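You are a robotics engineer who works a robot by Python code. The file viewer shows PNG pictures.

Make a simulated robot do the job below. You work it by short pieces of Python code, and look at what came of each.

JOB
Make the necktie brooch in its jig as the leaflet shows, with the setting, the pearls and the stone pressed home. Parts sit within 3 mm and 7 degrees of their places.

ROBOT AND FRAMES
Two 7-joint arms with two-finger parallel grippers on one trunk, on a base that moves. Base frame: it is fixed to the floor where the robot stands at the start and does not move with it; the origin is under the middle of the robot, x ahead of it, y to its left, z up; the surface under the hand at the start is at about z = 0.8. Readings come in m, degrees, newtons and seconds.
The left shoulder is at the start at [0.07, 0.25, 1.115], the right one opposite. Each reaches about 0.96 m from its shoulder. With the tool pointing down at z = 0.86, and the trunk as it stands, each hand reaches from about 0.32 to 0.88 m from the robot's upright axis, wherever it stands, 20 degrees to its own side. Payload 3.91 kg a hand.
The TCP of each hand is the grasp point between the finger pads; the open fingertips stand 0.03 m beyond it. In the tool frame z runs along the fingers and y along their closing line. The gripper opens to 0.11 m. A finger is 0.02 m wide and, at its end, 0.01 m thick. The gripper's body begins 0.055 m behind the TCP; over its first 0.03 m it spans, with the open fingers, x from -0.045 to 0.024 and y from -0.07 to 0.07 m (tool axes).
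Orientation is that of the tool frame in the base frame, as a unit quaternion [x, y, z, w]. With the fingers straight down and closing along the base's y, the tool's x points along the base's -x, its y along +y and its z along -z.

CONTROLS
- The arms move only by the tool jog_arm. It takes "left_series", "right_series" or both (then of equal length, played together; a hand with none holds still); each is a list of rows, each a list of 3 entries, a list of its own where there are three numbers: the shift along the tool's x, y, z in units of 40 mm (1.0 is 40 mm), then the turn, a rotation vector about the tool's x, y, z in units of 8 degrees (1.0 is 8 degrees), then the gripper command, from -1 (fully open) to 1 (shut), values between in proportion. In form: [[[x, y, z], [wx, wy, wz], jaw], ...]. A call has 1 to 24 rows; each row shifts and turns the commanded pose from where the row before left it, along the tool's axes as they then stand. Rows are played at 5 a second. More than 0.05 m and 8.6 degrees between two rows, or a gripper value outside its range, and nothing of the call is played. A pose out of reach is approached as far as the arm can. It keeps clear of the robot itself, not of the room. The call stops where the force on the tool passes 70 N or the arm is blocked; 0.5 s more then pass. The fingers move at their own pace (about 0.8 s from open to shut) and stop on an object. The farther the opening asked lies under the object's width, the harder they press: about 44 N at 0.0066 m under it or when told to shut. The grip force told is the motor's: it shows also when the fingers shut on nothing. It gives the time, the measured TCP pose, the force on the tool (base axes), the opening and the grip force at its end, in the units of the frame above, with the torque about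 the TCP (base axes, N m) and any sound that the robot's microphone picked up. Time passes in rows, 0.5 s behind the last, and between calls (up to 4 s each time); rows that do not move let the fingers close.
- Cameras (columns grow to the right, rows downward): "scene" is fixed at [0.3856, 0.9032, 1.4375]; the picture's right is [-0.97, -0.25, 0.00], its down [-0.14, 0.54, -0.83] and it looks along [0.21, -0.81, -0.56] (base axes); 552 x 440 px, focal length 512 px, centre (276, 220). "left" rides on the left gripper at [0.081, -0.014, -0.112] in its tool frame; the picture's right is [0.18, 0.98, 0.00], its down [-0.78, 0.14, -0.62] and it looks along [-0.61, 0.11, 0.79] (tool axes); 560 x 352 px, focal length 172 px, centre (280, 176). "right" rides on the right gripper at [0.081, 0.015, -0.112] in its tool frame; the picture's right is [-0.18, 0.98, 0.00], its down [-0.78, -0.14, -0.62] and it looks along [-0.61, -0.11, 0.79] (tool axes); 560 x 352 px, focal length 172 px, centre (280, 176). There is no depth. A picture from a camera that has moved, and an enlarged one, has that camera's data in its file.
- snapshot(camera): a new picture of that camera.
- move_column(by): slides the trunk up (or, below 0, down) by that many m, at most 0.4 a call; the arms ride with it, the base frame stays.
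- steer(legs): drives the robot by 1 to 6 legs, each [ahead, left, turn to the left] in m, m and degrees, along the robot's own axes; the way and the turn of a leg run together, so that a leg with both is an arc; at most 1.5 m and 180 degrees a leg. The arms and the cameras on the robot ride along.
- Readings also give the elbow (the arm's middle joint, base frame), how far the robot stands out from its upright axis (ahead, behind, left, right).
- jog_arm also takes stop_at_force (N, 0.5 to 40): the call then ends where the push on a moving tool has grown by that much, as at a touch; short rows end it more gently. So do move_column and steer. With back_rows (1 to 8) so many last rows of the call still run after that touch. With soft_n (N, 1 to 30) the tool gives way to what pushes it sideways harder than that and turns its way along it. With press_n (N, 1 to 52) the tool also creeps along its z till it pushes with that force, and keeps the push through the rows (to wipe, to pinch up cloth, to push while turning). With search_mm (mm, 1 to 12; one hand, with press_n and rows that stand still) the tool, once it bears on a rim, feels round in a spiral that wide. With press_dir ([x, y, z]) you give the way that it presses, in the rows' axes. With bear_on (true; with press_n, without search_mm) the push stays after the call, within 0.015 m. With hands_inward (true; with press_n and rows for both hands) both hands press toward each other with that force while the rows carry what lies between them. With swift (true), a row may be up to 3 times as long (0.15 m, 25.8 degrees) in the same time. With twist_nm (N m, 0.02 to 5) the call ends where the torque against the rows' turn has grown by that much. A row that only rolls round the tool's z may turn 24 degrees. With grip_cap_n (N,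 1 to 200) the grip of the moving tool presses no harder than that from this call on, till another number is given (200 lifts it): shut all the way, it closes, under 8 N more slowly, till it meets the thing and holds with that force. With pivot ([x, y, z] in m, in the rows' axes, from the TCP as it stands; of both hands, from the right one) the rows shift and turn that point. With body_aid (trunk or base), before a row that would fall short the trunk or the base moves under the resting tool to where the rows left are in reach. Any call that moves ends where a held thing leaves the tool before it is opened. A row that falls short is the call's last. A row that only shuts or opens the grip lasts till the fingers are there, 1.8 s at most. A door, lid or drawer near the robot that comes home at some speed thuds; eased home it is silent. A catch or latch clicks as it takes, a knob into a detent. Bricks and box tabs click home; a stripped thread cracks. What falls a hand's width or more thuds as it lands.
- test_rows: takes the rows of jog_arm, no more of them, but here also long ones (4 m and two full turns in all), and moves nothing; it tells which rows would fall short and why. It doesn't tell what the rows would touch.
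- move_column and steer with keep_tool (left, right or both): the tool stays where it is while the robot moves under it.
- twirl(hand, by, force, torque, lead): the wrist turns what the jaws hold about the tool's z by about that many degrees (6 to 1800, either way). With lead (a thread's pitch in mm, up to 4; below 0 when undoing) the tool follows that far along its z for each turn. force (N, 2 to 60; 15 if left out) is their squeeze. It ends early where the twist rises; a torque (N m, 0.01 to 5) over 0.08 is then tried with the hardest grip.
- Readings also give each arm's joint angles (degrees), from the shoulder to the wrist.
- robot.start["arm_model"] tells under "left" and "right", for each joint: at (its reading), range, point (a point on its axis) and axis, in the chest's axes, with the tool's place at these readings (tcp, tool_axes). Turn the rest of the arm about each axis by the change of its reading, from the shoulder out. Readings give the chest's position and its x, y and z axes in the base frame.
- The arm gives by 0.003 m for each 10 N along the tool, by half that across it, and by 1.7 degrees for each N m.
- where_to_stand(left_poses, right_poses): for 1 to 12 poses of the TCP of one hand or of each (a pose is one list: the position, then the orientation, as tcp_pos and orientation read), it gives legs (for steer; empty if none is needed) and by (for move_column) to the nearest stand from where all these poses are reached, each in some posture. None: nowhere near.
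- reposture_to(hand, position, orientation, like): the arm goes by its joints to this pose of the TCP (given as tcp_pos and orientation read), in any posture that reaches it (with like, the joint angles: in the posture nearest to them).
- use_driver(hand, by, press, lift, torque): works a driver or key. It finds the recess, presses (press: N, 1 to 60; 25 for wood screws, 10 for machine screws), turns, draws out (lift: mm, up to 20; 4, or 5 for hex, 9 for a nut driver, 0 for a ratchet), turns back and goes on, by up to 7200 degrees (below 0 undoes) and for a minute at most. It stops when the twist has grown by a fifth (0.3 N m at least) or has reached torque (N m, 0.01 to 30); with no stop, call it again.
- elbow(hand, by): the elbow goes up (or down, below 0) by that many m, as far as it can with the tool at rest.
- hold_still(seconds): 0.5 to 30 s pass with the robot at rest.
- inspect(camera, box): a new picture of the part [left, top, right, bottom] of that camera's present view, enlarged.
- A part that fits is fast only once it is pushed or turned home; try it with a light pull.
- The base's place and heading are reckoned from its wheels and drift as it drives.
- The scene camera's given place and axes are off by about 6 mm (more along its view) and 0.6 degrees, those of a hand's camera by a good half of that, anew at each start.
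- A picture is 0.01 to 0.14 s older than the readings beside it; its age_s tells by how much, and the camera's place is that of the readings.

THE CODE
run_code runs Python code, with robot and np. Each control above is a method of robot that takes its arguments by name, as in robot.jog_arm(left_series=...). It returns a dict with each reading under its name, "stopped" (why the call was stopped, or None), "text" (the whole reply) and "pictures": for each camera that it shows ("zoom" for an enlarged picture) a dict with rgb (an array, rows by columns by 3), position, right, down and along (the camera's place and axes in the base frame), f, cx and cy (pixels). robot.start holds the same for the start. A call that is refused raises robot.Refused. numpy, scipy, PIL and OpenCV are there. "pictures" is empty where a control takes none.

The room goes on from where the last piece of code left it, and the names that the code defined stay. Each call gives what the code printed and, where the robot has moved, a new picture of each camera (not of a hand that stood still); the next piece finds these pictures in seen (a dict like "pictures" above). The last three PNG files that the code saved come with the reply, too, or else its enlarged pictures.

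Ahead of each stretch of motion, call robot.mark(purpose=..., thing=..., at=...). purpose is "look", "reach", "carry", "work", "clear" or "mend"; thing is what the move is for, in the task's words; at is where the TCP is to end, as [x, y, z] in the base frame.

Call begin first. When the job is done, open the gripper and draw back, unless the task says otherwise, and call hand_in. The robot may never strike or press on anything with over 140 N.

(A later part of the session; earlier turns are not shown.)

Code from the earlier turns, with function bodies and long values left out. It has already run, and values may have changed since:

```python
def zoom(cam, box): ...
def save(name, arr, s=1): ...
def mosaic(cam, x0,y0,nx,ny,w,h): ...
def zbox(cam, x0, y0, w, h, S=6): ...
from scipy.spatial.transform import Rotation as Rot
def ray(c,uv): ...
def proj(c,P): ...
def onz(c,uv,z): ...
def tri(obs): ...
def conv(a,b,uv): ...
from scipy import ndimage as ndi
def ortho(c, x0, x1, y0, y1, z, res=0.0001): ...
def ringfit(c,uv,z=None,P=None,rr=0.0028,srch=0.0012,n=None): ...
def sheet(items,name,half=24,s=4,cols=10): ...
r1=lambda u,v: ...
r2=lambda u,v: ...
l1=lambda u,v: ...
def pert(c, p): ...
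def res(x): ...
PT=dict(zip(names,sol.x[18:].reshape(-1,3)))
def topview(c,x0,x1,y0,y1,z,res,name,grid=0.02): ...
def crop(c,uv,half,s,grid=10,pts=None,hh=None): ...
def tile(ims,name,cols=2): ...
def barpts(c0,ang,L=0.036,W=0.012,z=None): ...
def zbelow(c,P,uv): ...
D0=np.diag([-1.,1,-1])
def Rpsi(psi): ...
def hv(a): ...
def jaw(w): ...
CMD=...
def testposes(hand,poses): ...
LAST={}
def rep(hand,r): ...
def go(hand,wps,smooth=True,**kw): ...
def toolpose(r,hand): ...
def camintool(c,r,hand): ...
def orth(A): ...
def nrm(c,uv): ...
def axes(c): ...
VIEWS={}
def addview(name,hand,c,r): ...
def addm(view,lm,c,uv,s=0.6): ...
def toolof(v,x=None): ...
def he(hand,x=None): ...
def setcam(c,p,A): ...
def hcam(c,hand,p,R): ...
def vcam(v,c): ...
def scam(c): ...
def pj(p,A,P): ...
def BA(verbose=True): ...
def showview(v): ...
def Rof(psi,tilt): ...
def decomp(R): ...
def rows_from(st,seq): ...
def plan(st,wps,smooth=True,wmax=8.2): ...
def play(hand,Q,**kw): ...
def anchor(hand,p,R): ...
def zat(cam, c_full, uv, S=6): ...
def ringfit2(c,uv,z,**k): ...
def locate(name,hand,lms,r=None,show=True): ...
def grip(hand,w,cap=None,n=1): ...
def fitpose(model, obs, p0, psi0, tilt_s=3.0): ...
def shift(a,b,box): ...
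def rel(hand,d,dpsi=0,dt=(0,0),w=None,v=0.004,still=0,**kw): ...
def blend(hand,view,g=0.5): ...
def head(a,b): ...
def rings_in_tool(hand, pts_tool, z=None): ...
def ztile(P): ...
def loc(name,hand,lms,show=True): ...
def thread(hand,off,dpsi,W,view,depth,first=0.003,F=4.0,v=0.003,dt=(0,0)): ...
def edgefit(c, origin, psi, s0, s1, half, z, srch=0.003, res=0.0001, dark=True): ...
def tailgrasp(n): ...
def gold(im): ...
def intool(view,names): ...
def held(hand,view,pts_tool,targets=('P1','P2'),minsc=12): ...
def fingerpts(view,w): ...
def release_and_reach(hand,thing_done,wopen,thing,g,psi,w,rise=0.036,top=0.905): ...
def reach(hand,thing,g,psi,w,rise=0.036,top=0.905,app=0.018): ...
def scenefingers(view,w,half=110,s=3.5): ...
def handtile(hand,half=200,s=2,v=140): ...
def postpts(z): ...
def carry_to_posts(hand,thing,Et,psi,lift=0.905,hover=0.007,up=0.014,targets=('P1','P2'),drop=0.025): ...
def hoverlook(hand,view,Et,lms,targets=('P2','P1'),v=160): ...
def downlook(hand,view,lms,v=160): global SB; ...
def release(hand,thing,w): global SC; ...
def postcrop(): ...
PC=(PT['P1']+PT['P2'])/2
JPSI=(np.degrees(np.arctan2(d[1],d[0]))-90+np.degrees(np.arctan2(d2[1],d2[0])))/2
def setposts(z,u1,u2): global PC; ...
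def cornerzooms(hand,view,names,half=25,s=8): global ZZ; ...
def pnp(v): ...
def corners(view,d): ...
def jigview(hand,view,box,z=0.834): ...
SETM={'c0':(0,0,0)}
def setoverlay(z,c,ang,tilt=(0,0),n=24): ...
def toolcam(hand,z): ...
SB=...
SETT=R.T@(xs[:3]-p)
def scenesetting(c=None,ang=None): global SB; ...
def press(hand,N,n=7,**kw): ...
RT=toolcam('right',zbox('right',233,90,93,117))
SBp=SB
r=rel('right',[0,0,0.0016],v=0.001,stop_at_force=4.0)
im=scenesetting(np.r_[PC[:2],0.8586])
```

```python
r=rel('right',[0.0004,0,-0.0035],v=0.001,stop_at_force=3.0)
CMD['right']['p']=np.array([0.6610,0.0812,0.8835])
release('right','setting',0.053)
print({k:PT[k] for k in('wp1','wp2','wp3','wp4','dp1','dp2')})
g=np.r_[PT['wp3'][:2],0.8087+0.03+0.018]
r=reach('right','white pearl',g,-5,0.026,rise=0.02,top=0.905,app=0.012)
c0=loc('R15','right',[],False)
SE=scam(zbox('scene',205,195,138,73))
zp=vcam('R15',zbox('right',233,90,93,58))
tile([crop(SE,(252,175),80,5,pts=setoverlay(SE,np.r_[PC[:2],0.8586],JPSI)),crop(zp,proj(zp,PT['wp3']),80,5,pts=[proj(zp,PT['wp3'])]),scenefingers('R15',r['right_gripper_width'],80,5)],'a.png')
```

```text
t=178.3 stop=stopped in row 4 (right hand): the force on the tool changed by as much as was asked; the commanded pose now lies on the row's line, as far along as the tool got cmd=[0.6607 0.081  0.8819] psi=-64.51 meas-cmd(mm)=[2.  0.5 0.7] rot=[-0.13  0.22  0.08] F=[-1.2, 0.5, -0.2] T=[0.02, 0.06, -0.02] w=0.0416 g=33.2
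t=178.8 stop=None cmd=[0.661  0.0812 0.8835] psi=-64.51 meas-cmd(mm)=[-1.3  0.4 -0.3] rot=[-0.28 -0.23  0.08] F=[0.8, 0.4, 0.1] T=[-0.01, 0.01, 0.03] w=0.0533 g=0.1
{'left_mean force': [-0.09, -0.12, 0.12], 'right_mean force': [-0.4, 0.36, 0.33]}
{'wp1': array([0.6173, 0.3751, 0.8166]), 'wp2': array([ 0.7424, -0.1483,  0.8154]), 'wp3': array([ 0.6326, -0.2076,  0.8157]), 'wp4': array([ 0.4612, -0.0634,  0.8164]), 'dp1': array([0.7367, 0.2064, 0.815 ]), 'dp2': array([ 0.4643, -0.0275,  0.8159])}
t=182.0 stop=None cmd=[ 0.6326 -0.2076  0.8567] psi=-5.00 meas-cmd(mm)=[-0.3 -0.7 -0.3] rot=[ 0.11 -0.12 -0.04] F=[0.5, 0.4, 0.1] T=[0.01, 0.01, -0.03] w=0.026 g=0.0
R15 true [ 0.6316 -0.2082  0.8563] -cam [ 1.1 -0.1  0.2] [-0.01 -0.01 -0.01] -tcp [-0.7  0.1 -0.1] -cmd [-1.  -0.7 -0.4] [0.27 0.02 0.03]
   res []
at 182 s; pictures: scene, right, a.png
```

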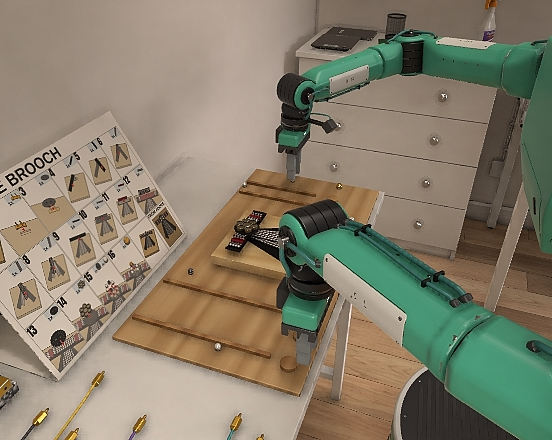

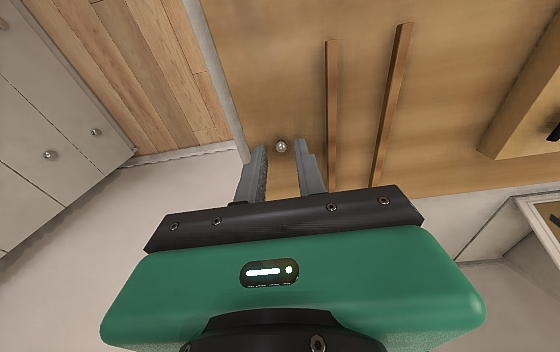

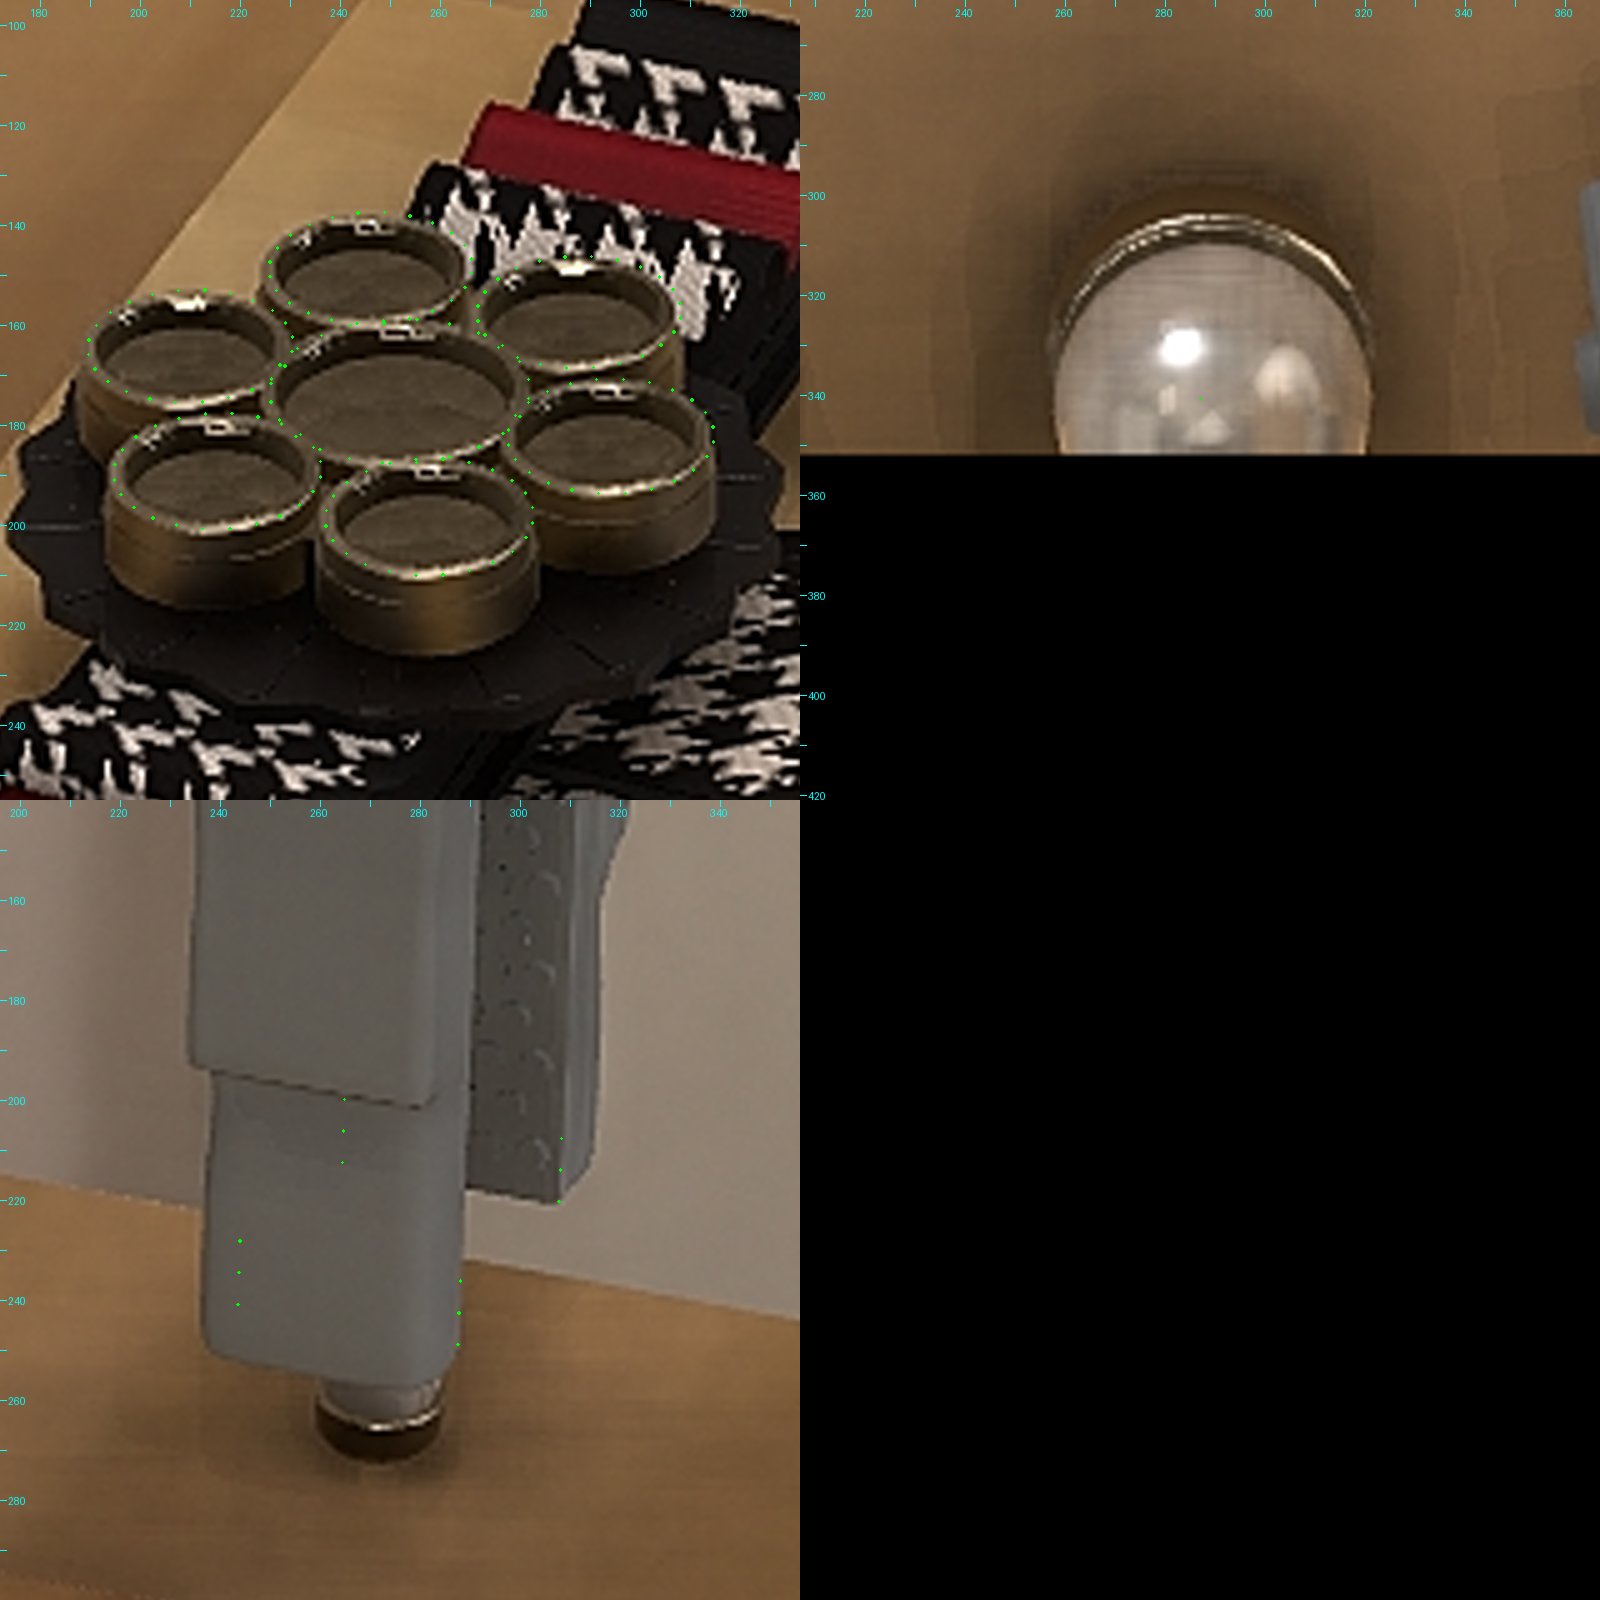

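```python
SETC=np.r_[PC[:2]+[0.0002,0.0002],0.8585]; SETA=JPSI
RP=0.0053; HB=0.0071
def outline(c,P,r=RP,n=36):
    d=P-c['position']; L=np.linalg.norm(d); d=d/L; a=np.cross(d,[0,0,1.]); a/=np.linalg.norm(a); b=np.cross(d,a)
    t=np.arange(n)*2*np.pi/n
    return proj(c,P+r*(np.cos(t)[:,None]*a+np.sin(t)[:,None]*b))
def circ(c,P,r,n=36):
    t=np.arange(n)*2*np.pi/n; return proj(c,P+r*np.stack([np.cos(t),np.sin(t),0*t],1))
def pearlpts(c,P):
    return list(outline(c,P))+list(circ(c,P-[0,0,HB],0.0055,24))
def samp(im,uv): return np.stack([ndi.map_coordinates(im[...,k],[uv[...,1]-.5,uv[...,0]-.5],order=1,mode='nearest') for k in range(3)],-1)
def spherefit(c,P,srch=0.003):
    im=ndi.gaussian_filter(np.sqrt(c['rgb'].astype(float)),(0.7,0.7,0)); P=np.array(P,float)
    for step,rng in((0.0003,srch),(0.00005,0.0003)):
        best=(-1,None); g=np.arange(-rng,rng+1e-9,step)
        for dx in g:
            for dy in g:
                Q=P+[dx,dy,0]; e=np.linalg.norm(samp(im,outline(c,Q,RP+.00022,48))-samp(im,outline(c,Q,RP-.00022,48)),axis=1)
                s=np.minimum(e,2.0).mean()
                if s>best[0]: best=(s,Q)
        P=best[1]
    return P,best[0]
def pearl_in_tool(hand,Pt,srch=0.003):
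    c=toolcam(hand,zbox(hand,233,115,93,58)); Q,s=spherefit(c,D0@np.array(Pt),srch)
    print('pearl in tool',np.round(D0@Q*1000,2),round(s,2)); return D0@Q,crop(c,proj(c,Q),80,4,pts=pearlpts(c,Q))
testposes('left',[([0.737,0.206,0.843],103),([0.677,0.08,0.89],103),([0.617,0.375,0.843],103),([0.67,0.094,0.89],110)])
CMD['left']['p']+=np.array([-0.0002,0.0003,-0.0003])
g=np.r_[PT['dp1'][:2],0.8087+0.03+0.004]
robot.mark(purpose='reach',thing='dark pearl',at=g.tolist())
r=go('left',[(g+[-0.015,0.01,0.045],99,0.026,0.034),(g+[0,0,0.02],103,0.026,0.02),(g,103,0.026,0.007)])
c0=loc('L33','left',[],False); p,R=toolof('L33')
Pt,im=pearl_in_tool('left',R.T@(np.r_[PT['dp1'][:2],0.8087+HB]-p))
tile([im,scenefingers('L33',r['left_gripper_width'],80,4)],'a.png')
```

```text
every row is in reach
t=187.0 stop=None cmd=[0.7367 0.2064 0.8427] psi=103.00 meas-cmd(mm)=[-0.8  0.4  0. ] rot=[-0.38 -0.29  0.32] F=[0.7, 0.7, -0.3] T=[-0.01, 0.0, -0.01] w=0.0258 g=0.1
L33 true [0.7363 0.2068 0.8426] -cam [-0.7 -0.1  0.1] [-0.01  0.    0.  ] -tcp [ 0.4  0.  -0.1] -cmd [-0.3  0.5 -0.1] [-0.32 -0.34  0.31]
   res []
pearl in tool [ 0.72 -0.35 26.83] 1.69
at 187 s; pictures: scene, left, a.png
```

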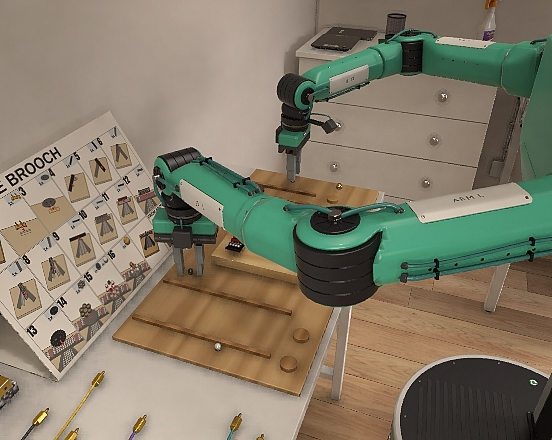

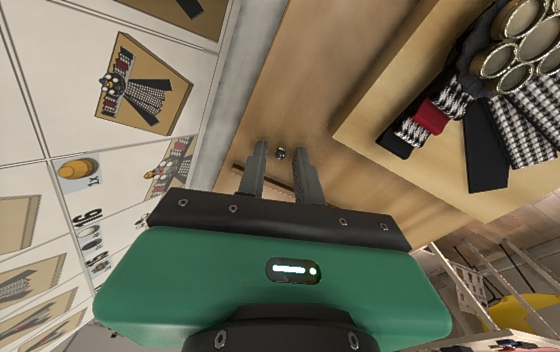

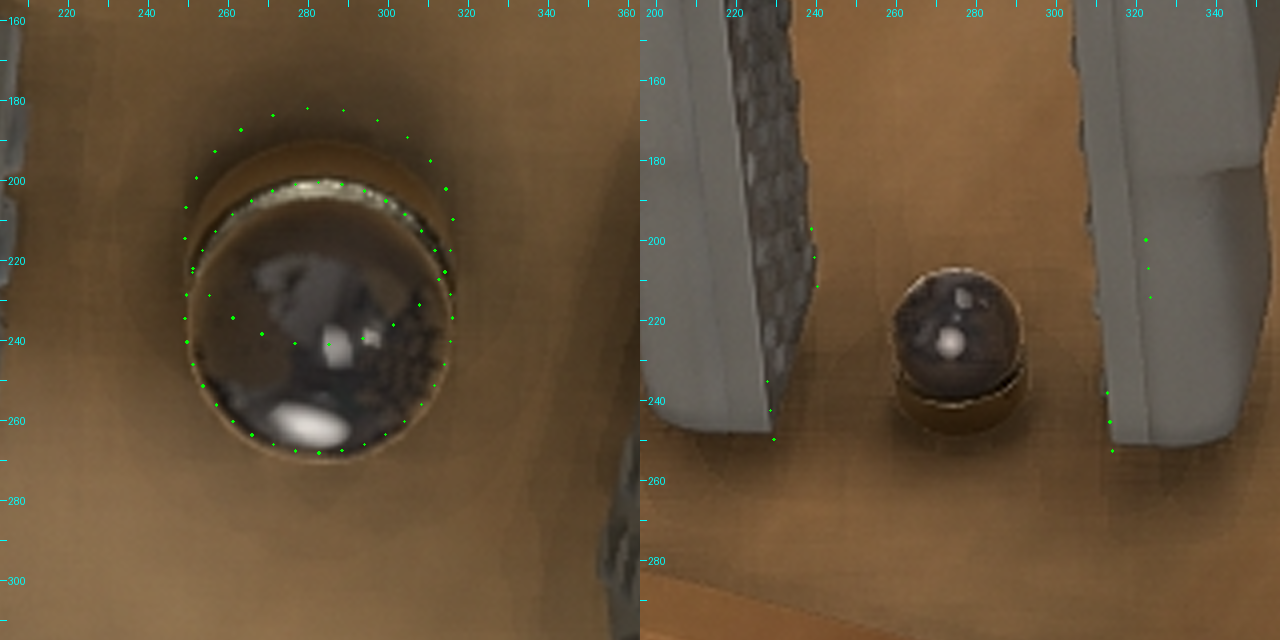

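```python
HB=0.0062
def spherefit(c,P,srch=0.003):
    im=ndi.gaussian_filter(np.sqrt(c['rgb'].astype(float)),(0.7,0.7,0)); P=np.array(P,float)
    m=np.sin(np.arange(60)*2*np.pi/60)<0.1
    for step,rng in((0.0003,srch),(0.00005,0.0003)):
        best=(-1,None); g=np.arange(-rng,rng+1e-9,step)
        for dx in g:
            for dy in g:
                Q=P+[dx,dy,0]; e=np.linalg.norm(samp(im,outline(c,Q,RP+.0003,60)[m])-samp(im,outline(c,Q,RP-.0002,60)[m]),axis=1)
                s=np.minimum(e,3.0).mean()
                if s>best[0]: best=(s,Q)
        P=best[1]
    return P,best[0]
def cup(k,z=None):
    P=SETC+Rot.from_euler('z',SETA,degrees=True).apply(SETM[k]); return P
CUPD=0.0025
st=CMD['left']; r=play('left',np.array([np.r_[st['p']+[0.0002,-0.0002,-0.0007],st['psi'],0.0,st['tilt']+[0.15,0.15]]]),grip_cap_n=20)
st['tilt']=np.zeros(2)
Pt,im=pearl_in_tool('left',[0.0003,0,0.0277],0.0015)
def carry_pearl(hand,thing,Pt,k,psi,up=0.02,hover=0.003,tilt=(0,0),lift=0.912,hb=None):
    st=CMD[hand]; hb=HB if hb is None else hb
    tgt=cup(k)+[0,0,hover+hb]-Rof(psi,tilt)@Pt
    robot.mark(purpose='carry',thing=thing,at=[float(tgt[0]),float(tgt[1]),float(tgt[2]-hover-CUPD)])
    p=st['p'].copy(); d=tgt-p; d[2]=0; u=d/np.linalg.norm(d); dp=psi-st['psi']; t0=st['tilt']; t1=np.array(tilt,float)
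    lift=max(lift-0.0,tgt[2]+0.016)
    wps=[(p+[0,0,up],None,None,0.011,t0 if np.linalg.norm(t0)>5 else (0,0)),(np.r_[(p+u*0.02)[:2],lift-0.008],st['psi']+dp*0.1,None,0.025,t0+0.1*(t1-t0)),(np.r_[(tgt-u*0.006)[:2],lift],psi,None,0.034,t1),(tgt,psi,None,0.006,t1)]
    return go(hand,wps)
def pearllook(hand,view,Pt,k):
    global SB,RT
    c0=loc(view,hand,[],False); p,R=toolof(view); w=LAST['r'][hand+'_gripper_width']
    RT=vcam(view,zbox(hand,233,85,93,117)); SB=scam(zbox('scene',215,195,92,73)); W=p+R@Pt
    print('by readings: pearl-cup',np.round((W-[0,0,HB]-cup(k))*1000,2))
    tile([crop(RT,proj(RT,(W+SETC)/2),170,2.6,grid=20,pts=setoverlay(RT,SETC,SETA)+pearlpts(RT,W)),crop(SB,proj(SB,(W+SETC)/2),70,6.3,pts=setoverlay(SB,SETC,SETA)+pearlpts(SB,W)+[proj(SB,P) for P in fingerpts(view,w)])],'a.png')
if abs(r['left_gripper_width']-0.0103)<0.002:
    r=carry_pearl('left','dark pearl',Pt,'cF',103)
    pearllook('left','L34',Pt,'cF')
im.save('b.png')
```

```text
t=188.1 stop=None cmd=[0.7369 0.2062 0.842 ] psi=103.00 meas-cmd(mm)=[-0.2 -0.8  0.5] rot=[0.   0.   0.24] F=[0.2, 0.6, -0.5] T=[0.02, 0.02, 0.02] w=0.0098 g=22.2
pearl in tool [ 0.75  0.6  27.7 ] 2.42
t=190.8 stop=None cmd=[0.6779 0.0808 0.8954] psi=103.00 meas-cmd(mm)=[ 0.1 -0.   2. ] rot=[0.   0.   0.24] F=[0.1, 0.0, -0.1] T=[0.01, -0.02, 0.02] w=0.0097 g=22.3
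L34 true [0.6787 0.0812 0.8972] -cam [-1.3 -0.7  0.4] [-0.    0.   -0.01] -tcp [ 0.7  0.4 -0.2] -cmd [0.8 0.4 1.8] [ 0.05 -0.    0.34]
   res []
by readings: pearl-cup [0.85 0.43 4.76]
at 191 s; pictures: scene, left, a.png, b.png
```

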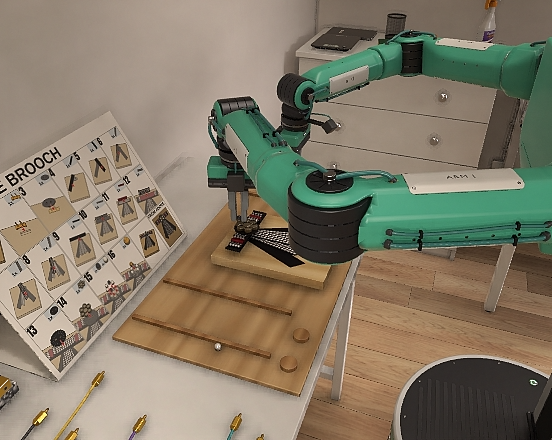

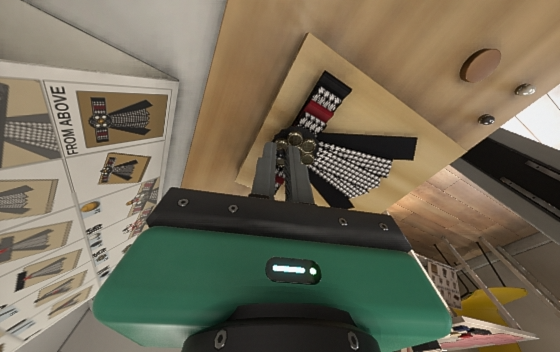

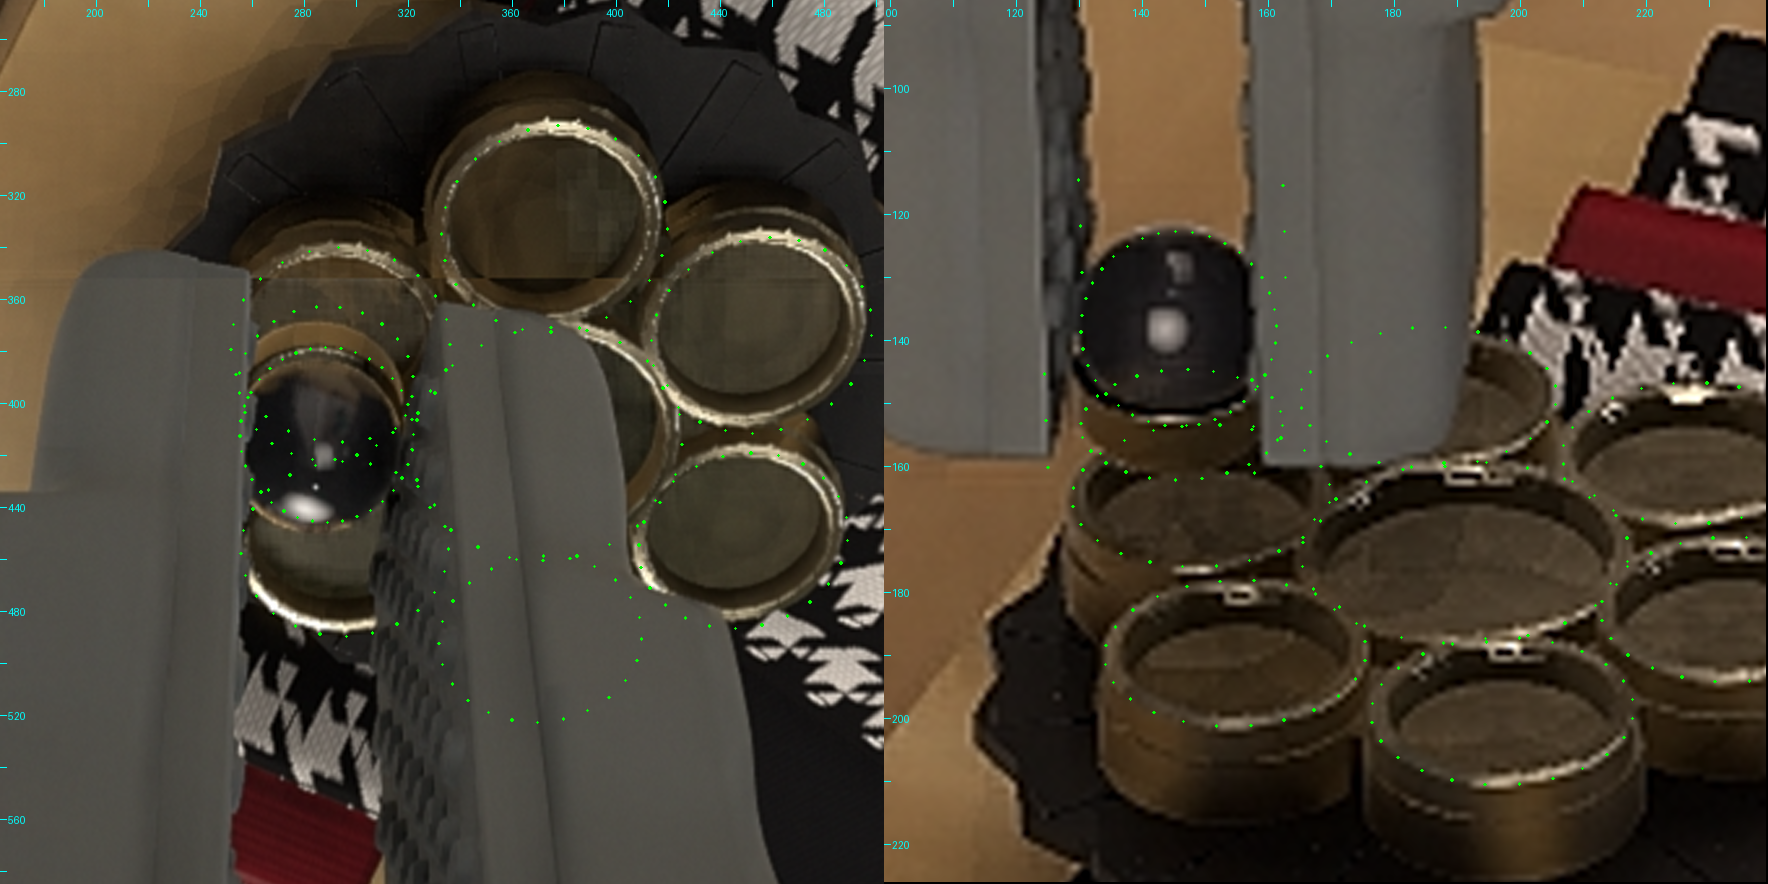

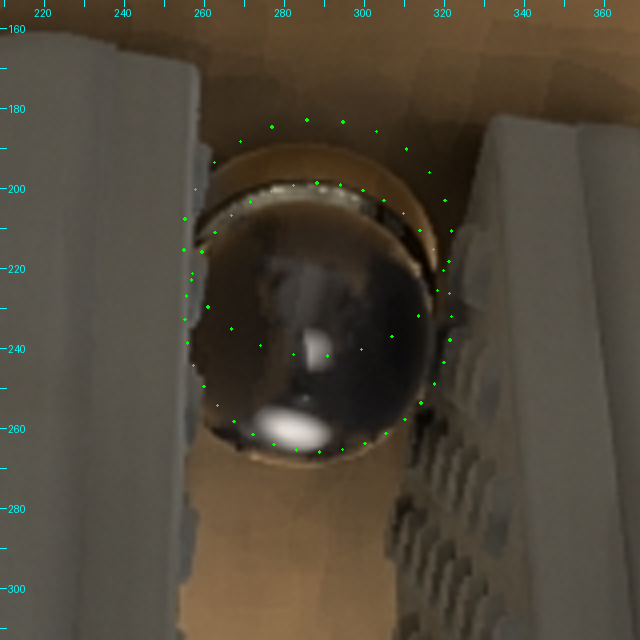

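```python
def rimpts(c0_,ang,cups,dr=0.0,n=40):
    R=Rot.from_euler('z',ang,degrees=True).as_matrix(); t=np.arange(n)*2*np.pi/n; e=np.stack([np.cos(t),np.sin(t),0*t],1)
    return np.concatenate([c0_+R@np.array(SETM[k])+((0.0084 if k=='c0' else 0.0066)+dr)*e for k in cups])
def rimfit(c,cups,c0_=None,srch=0.0025,rot=False):
    c0_=SETC if c0_ is None else c0_
    im=ndi.gaussian_filter(np.sqrt(c['rgb'].astype(float)).mean(2),0.7); P=c0_.copy(); A=SETA
    def S(Q,a):
        f=lambda dr:(lambda uv:ndi.map_coordinates(im,[uv[:,1]-.5,uv[:,0]-.5],order=1,mode='nearest'))(proj(c,rimpts(Q,a,cups,dr)))
        return np.clip(f(0)-0.5*(f(-0.0008)+f(0.0008)),-2,3).mean()
    for step,rng in((0.0002,srch),(0.00004,0.0002)):
        g=np.arange(-rng,rng+1e-9,step); As=[A] if (not rot or step>1e-4) else A+np.arange(-2,2.01,0.25)
        s,P,A=max(((S(P+[dx,dy,0],a),P+[dx,dy,0],a) for dx in g for dy in g for a in As),key=lambda t:t[0])
    return P,A,s
def rimov(c,cups=None,c0_=None,n=20): return list(proj(c,rimpts(SETC if c0_ is None else c0_,SETA,cups or list(SETM),0,n)))
Ps,As,s=rimfit(SE,list(SETM),rot=True); print('scene free',(Ps-SETC)*1000,As-JPSI,s)
Ps2,_,s=rimfit(SB,['cFL','cNL','cN','cNR','c0']); print('scene now',(Ps2-SETC)*1000,s)
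Ph,_,s=rimfit(RT,['cFR','cNR','cN']); print('hand',(Ph-SETC)*1000,s)
def sphere_px(hand,uv):
    # uv in the tile [233,115]; gives the ray in normalized camera coords
    z=zbox(hand,233,115,93,58); return z,np.array(uv,float)
def pearl_offset(view,k,uvh,uvs,Ph,Ps,hb=None):
    hb=HB if hb is None else hb
    z,u=sphere_px(VIEWS[view]['hand'],uvh); c=vcam(view,z)
    c=dict(c); c['position']=c['position']+(Ps-Ph)   # put the hand camera right relative to the setting
    W,e=tri([(c,u),(SB,np.array(uvs,float))]); tgt=Ps+(cup(k)-SETC); off=W-[0,0,hb]-tgt
    p,R=toolof(view); print('pearl-cup mm',np.round(off*1000,2),'e',e,'tool',np.round(R.T@(W-p-(Ps-Ph))*1000,2)); return off,W
off,W=pearl_offset('L34','cF',(285,235.7),(144.8,137.2),Ph,Ps2)
tile([crop(RT,(380,400),130,3.2,grid=20,pts=rimov(RT,None,Ph)+pearlpts(RT,W-(Ps2-Ph))),crop(SB,(175,165),60,7,pts=rimov(SB,None,Ps2)+pearlpts(SB,W))],'a.png')
```

```text
scene free [-0.06  0.06  0.  ] 0.25 1.3566410640094144
scene now [-0.02 -0.02  0.  ] 1.2368126444018768
hand [ 0.74 -0.38  0.  ] 2.2604078874364766
pearl-cup mm [0.78 1.15 5.65] e [array([-1.1, -0.1]), array([ 0.5, -0. ])] tool [ 0.57 -0.13 26.81]
at 191 s; pictures: a.png
```

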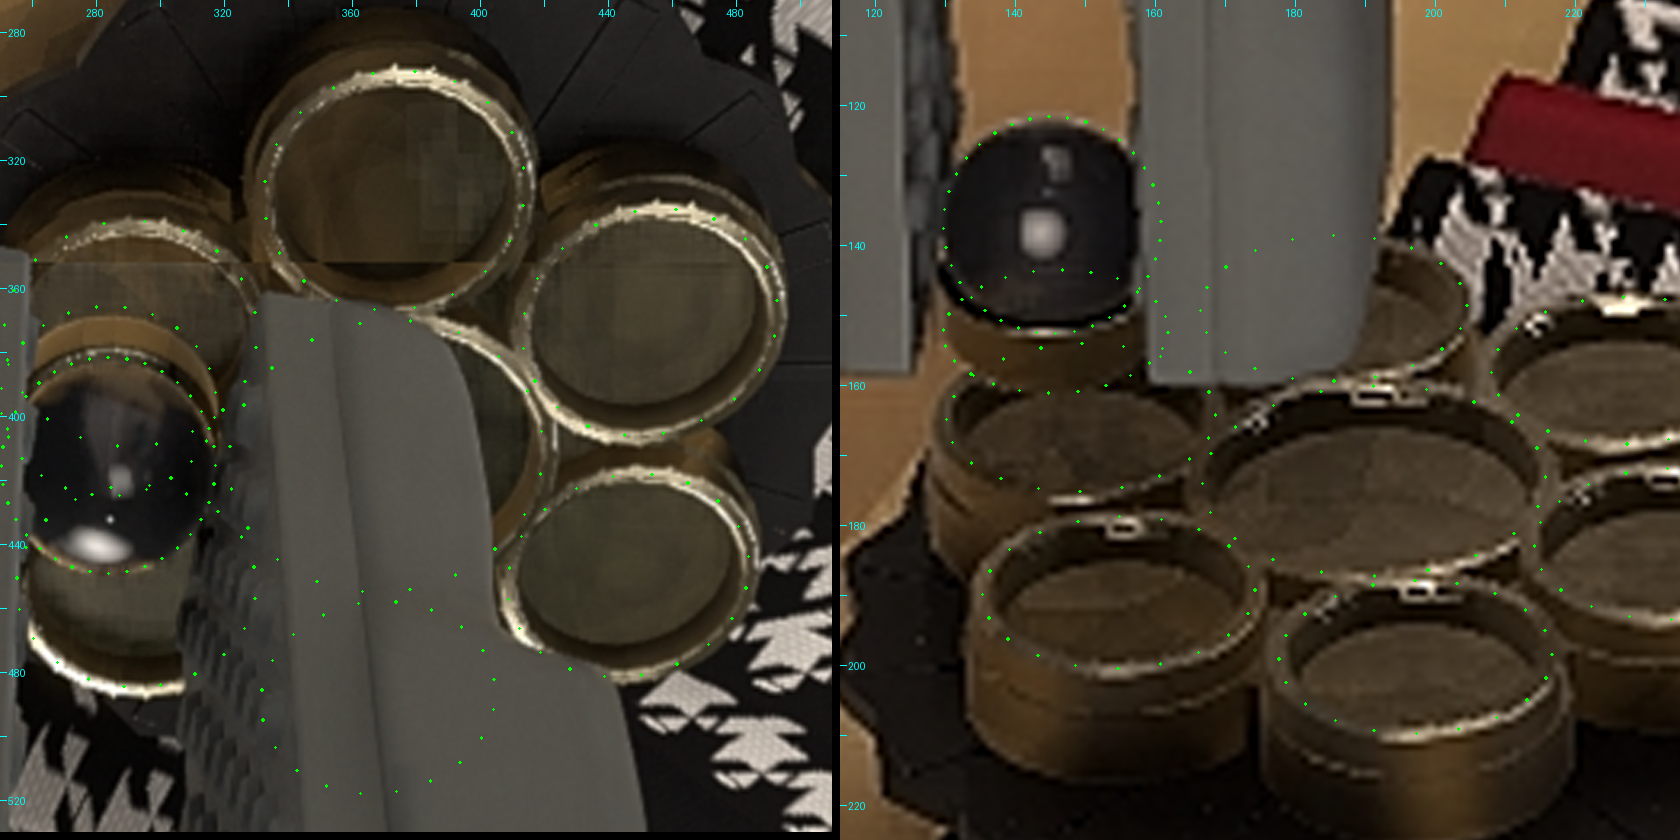

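```python
def pearlcheck(hand,view,k,uvh,hcups,scups,guess,hb=None,rad=None):
    global SB,RT,Ph,Ps2
    c0=loc(view,hand,[],False)
    RT=vcam(view,zbox(hand,233,85,93,117)); SB=scam(zbox('scene',215,195,92,73))
    Ps2,_,s1=rimfit(SB,scups,srch=0.0016); Ph,_,s2=rimfit(RT,hcups); print('setting scene',np.round((Ps2-SETC)*1000,2),round(s1,2),'hand',np.round((Ph-SETC)*1000,2),round(s2,2))
    z,u=sphere_px(hand,uvh); c=dict(vcam(view,z)); c['position']=c['position']+(Ps2-Ph)
    p,R=toolof(view); W=onz(c,u,(p+R@guess)[2]); us=proj(SB,W); print('scene guess',us,'off by readings',np.round((W-[0,0,HB if hb is None else hb]-Ps2-(cup(k)-SETC))*1000,2))
    tile([crop(RT,proj(RT,W-(Ps2-Ph)),130,3.2,grid=20,pts=rimov(RT,None,Ph)+pearlpts(RT,W-(Ps2-Ph))),crop(SB,us+[0,10],42,10,grid=5,pts=rimov(SB,None,Ps2)+pearlpts(SB,W))],'a.png')
r=rel('left',[-0.0007,-0.0010,-0.0046],v=0.002)
Pt=np.array([0.00057,0,0.0268])
pearlcheck('left','L35','cF',(285,235.7),['cFR','cNR','cN'],['cFL','cNL','cN','cNR','c0'],Pt)
```

```text
t=191.7 stop=None cmd=[0.6772 0.0798 0.8908] psi=103.00 meas-cmd(mm)=[ 2.1 -0.2  1.5] rot=[0.   0.   0.24] F=[-0.6, 0.7, -0.3] T=[0.0, -0.02, -0.02] w=0.0097 g=21.5
L35 true [0.6798 0.0803 0.893 ] -cam [-0.9 -1.2 -1.2] [-0.01  0.   -0.01] -tcp [0.5 0.7 0.7] -cmd [2.6 0.5 2.2] [ 0.16 -0.05  0.33]
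   res []
setting scene [ 0.96 -0.08  0.  ] 0.85 hand [ 2.26 -0.7   0.  ] 1.92
scene guess [145.1073 146.117 ] off by readings [0.22 0.54 1.49]
at 192 s; pictures: scene, left, a.png
```

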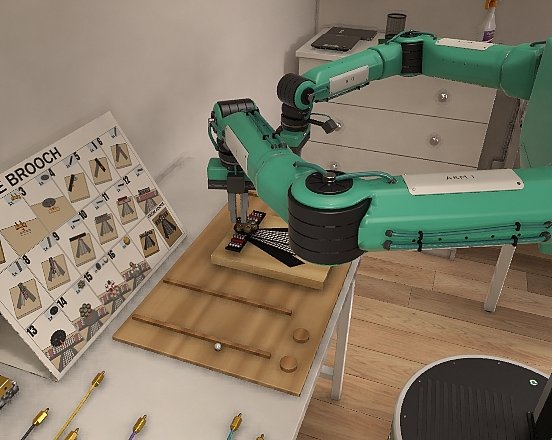

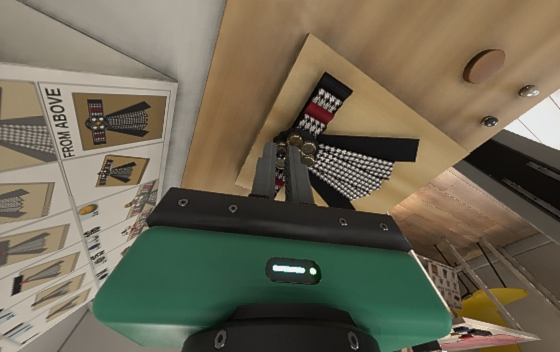

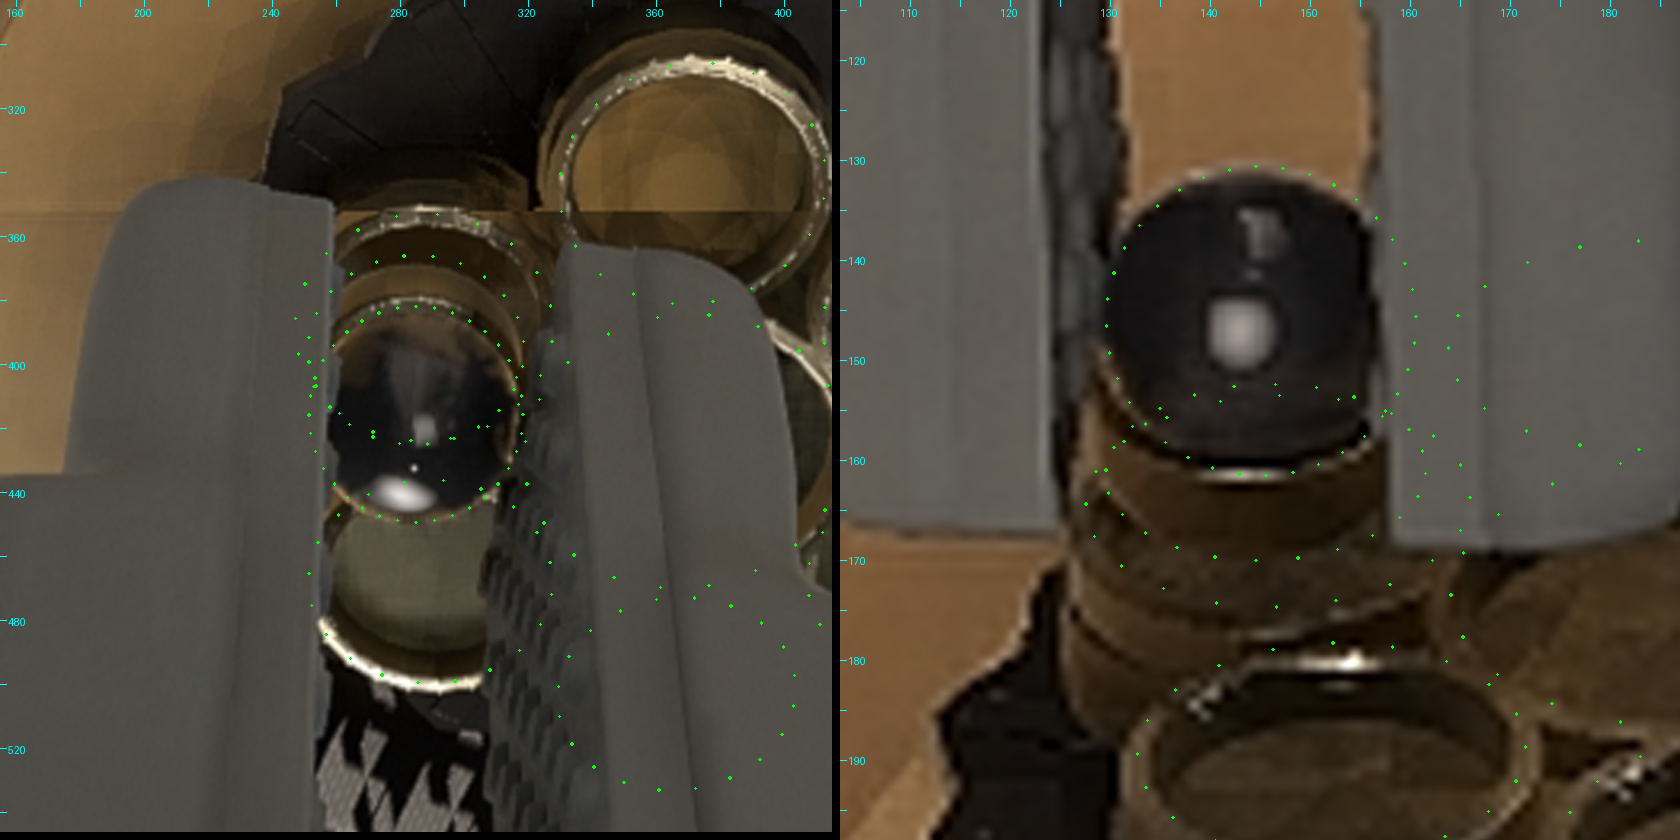

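```python
tile([crop(SE,(260,200),130,3.3,grid=20,pts=rimov(SE)),crop(SB,(200,200),130,3.3,grid=20,pts=rimov(SB))],'a.png')
for k in SETM:
    P,_,s=rimfit(SB,[k],srch=0.002); print(k,np.round((P-SETC)*1000,2),round(s,2),np.round(proj(SB,P)-proj(SB,SETC),1))
print(LAST['r']['text'][-900:])
```

```text
c0 [0.64 0.12 0.  ] 0.67 [-1.9 -0.1]
cF [2.04 2.16 0.  ] 0.34 [-7.6  2.4]
cFL [0.72 0.72 0.  ] 1.33 [-2.6  0.8]
cNL [ 0.88 -0.16  0.  ] 1.33 [-2.3 -0.6]
cN [ 1.12 -0.44  0.  ] 1.43 [-2.7 -1.2]
cNR [1.2 0.2 0. ] 0.99 [-3.5 -0.2]
cFR [-1.36 -1.96  0.  ] 0.67 [ 5.5 -2.4]
, 0.8923]
left_orientation: [0.784, -0.621, 0.0, 0.0]
left_ft_force: [-0.6, 0.7, -0.3]
left_ft_torque: [0.0, -0.02, -0.02]
left_gripper_width: 0.0097
left_grasp_force: 21.5
left_joint angles: [87.0, 21.2, -89.8, 77.1, 87.2, -88.5, 159.2]
left_elbow: [0.451, 0.3793, 1.0965]
right_tcp_pos: [0.6302, -0.2091, 0.8545]
right_orientation: [0.044, 0.999, 0.002, 0.001]
right_ft_force: [0.3, -0.2, 0.6]
right_ft_torque: [0.04, 0.02, 0.03]
right_gripper_width: 0.026
right_grasp_force: 0.0
right_joint angles: [83.2, 39.8, -90.4, 92.5, -95.6, 85.2, -122.1]
right_elbow: [0.3903, -0.4933, 1.0767]
left joints allow a turn about the tool's z of: [330.0, -10.0]
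trunk travel left (down, up): [-0.555, 0.385]
robot x, y, heading: [-0.002, -0.0001, 0.1]
stands out: [0.739, 0.29, 0.447, 0.564]
chest position: [0.0056, -0.0005, 1.1174]
chest axes: [[1.0, 0.0, -0.0047], [0.0, 1.0, 0.0005], [0.0047, -0.0005, 1.0]]
at 192 s; pictures: a.png
```

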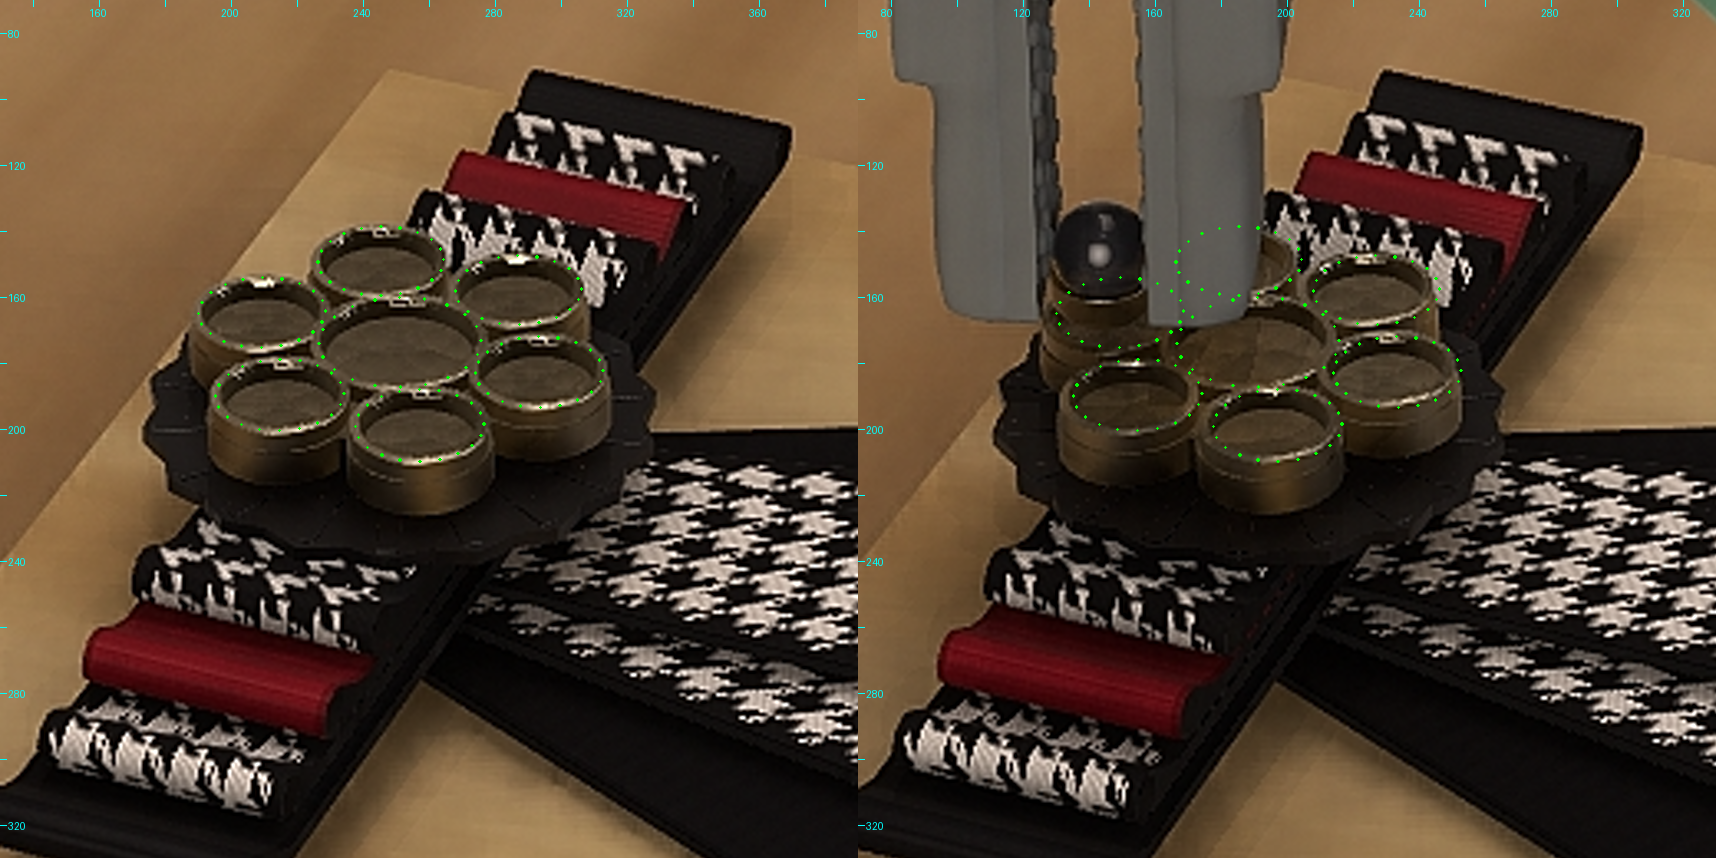

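```python
SB=scam(zbox('scene',215,195,92,73)); RT=zbox('left',233,85,93,117)
tile([crop(RT,(280,330),200,2.4,grid=20),crop(SB,proj(SB,SETC),80,6,pts=rimov(SB))],'a.png')
```

```text
at 192 s; pictures: a.png
```

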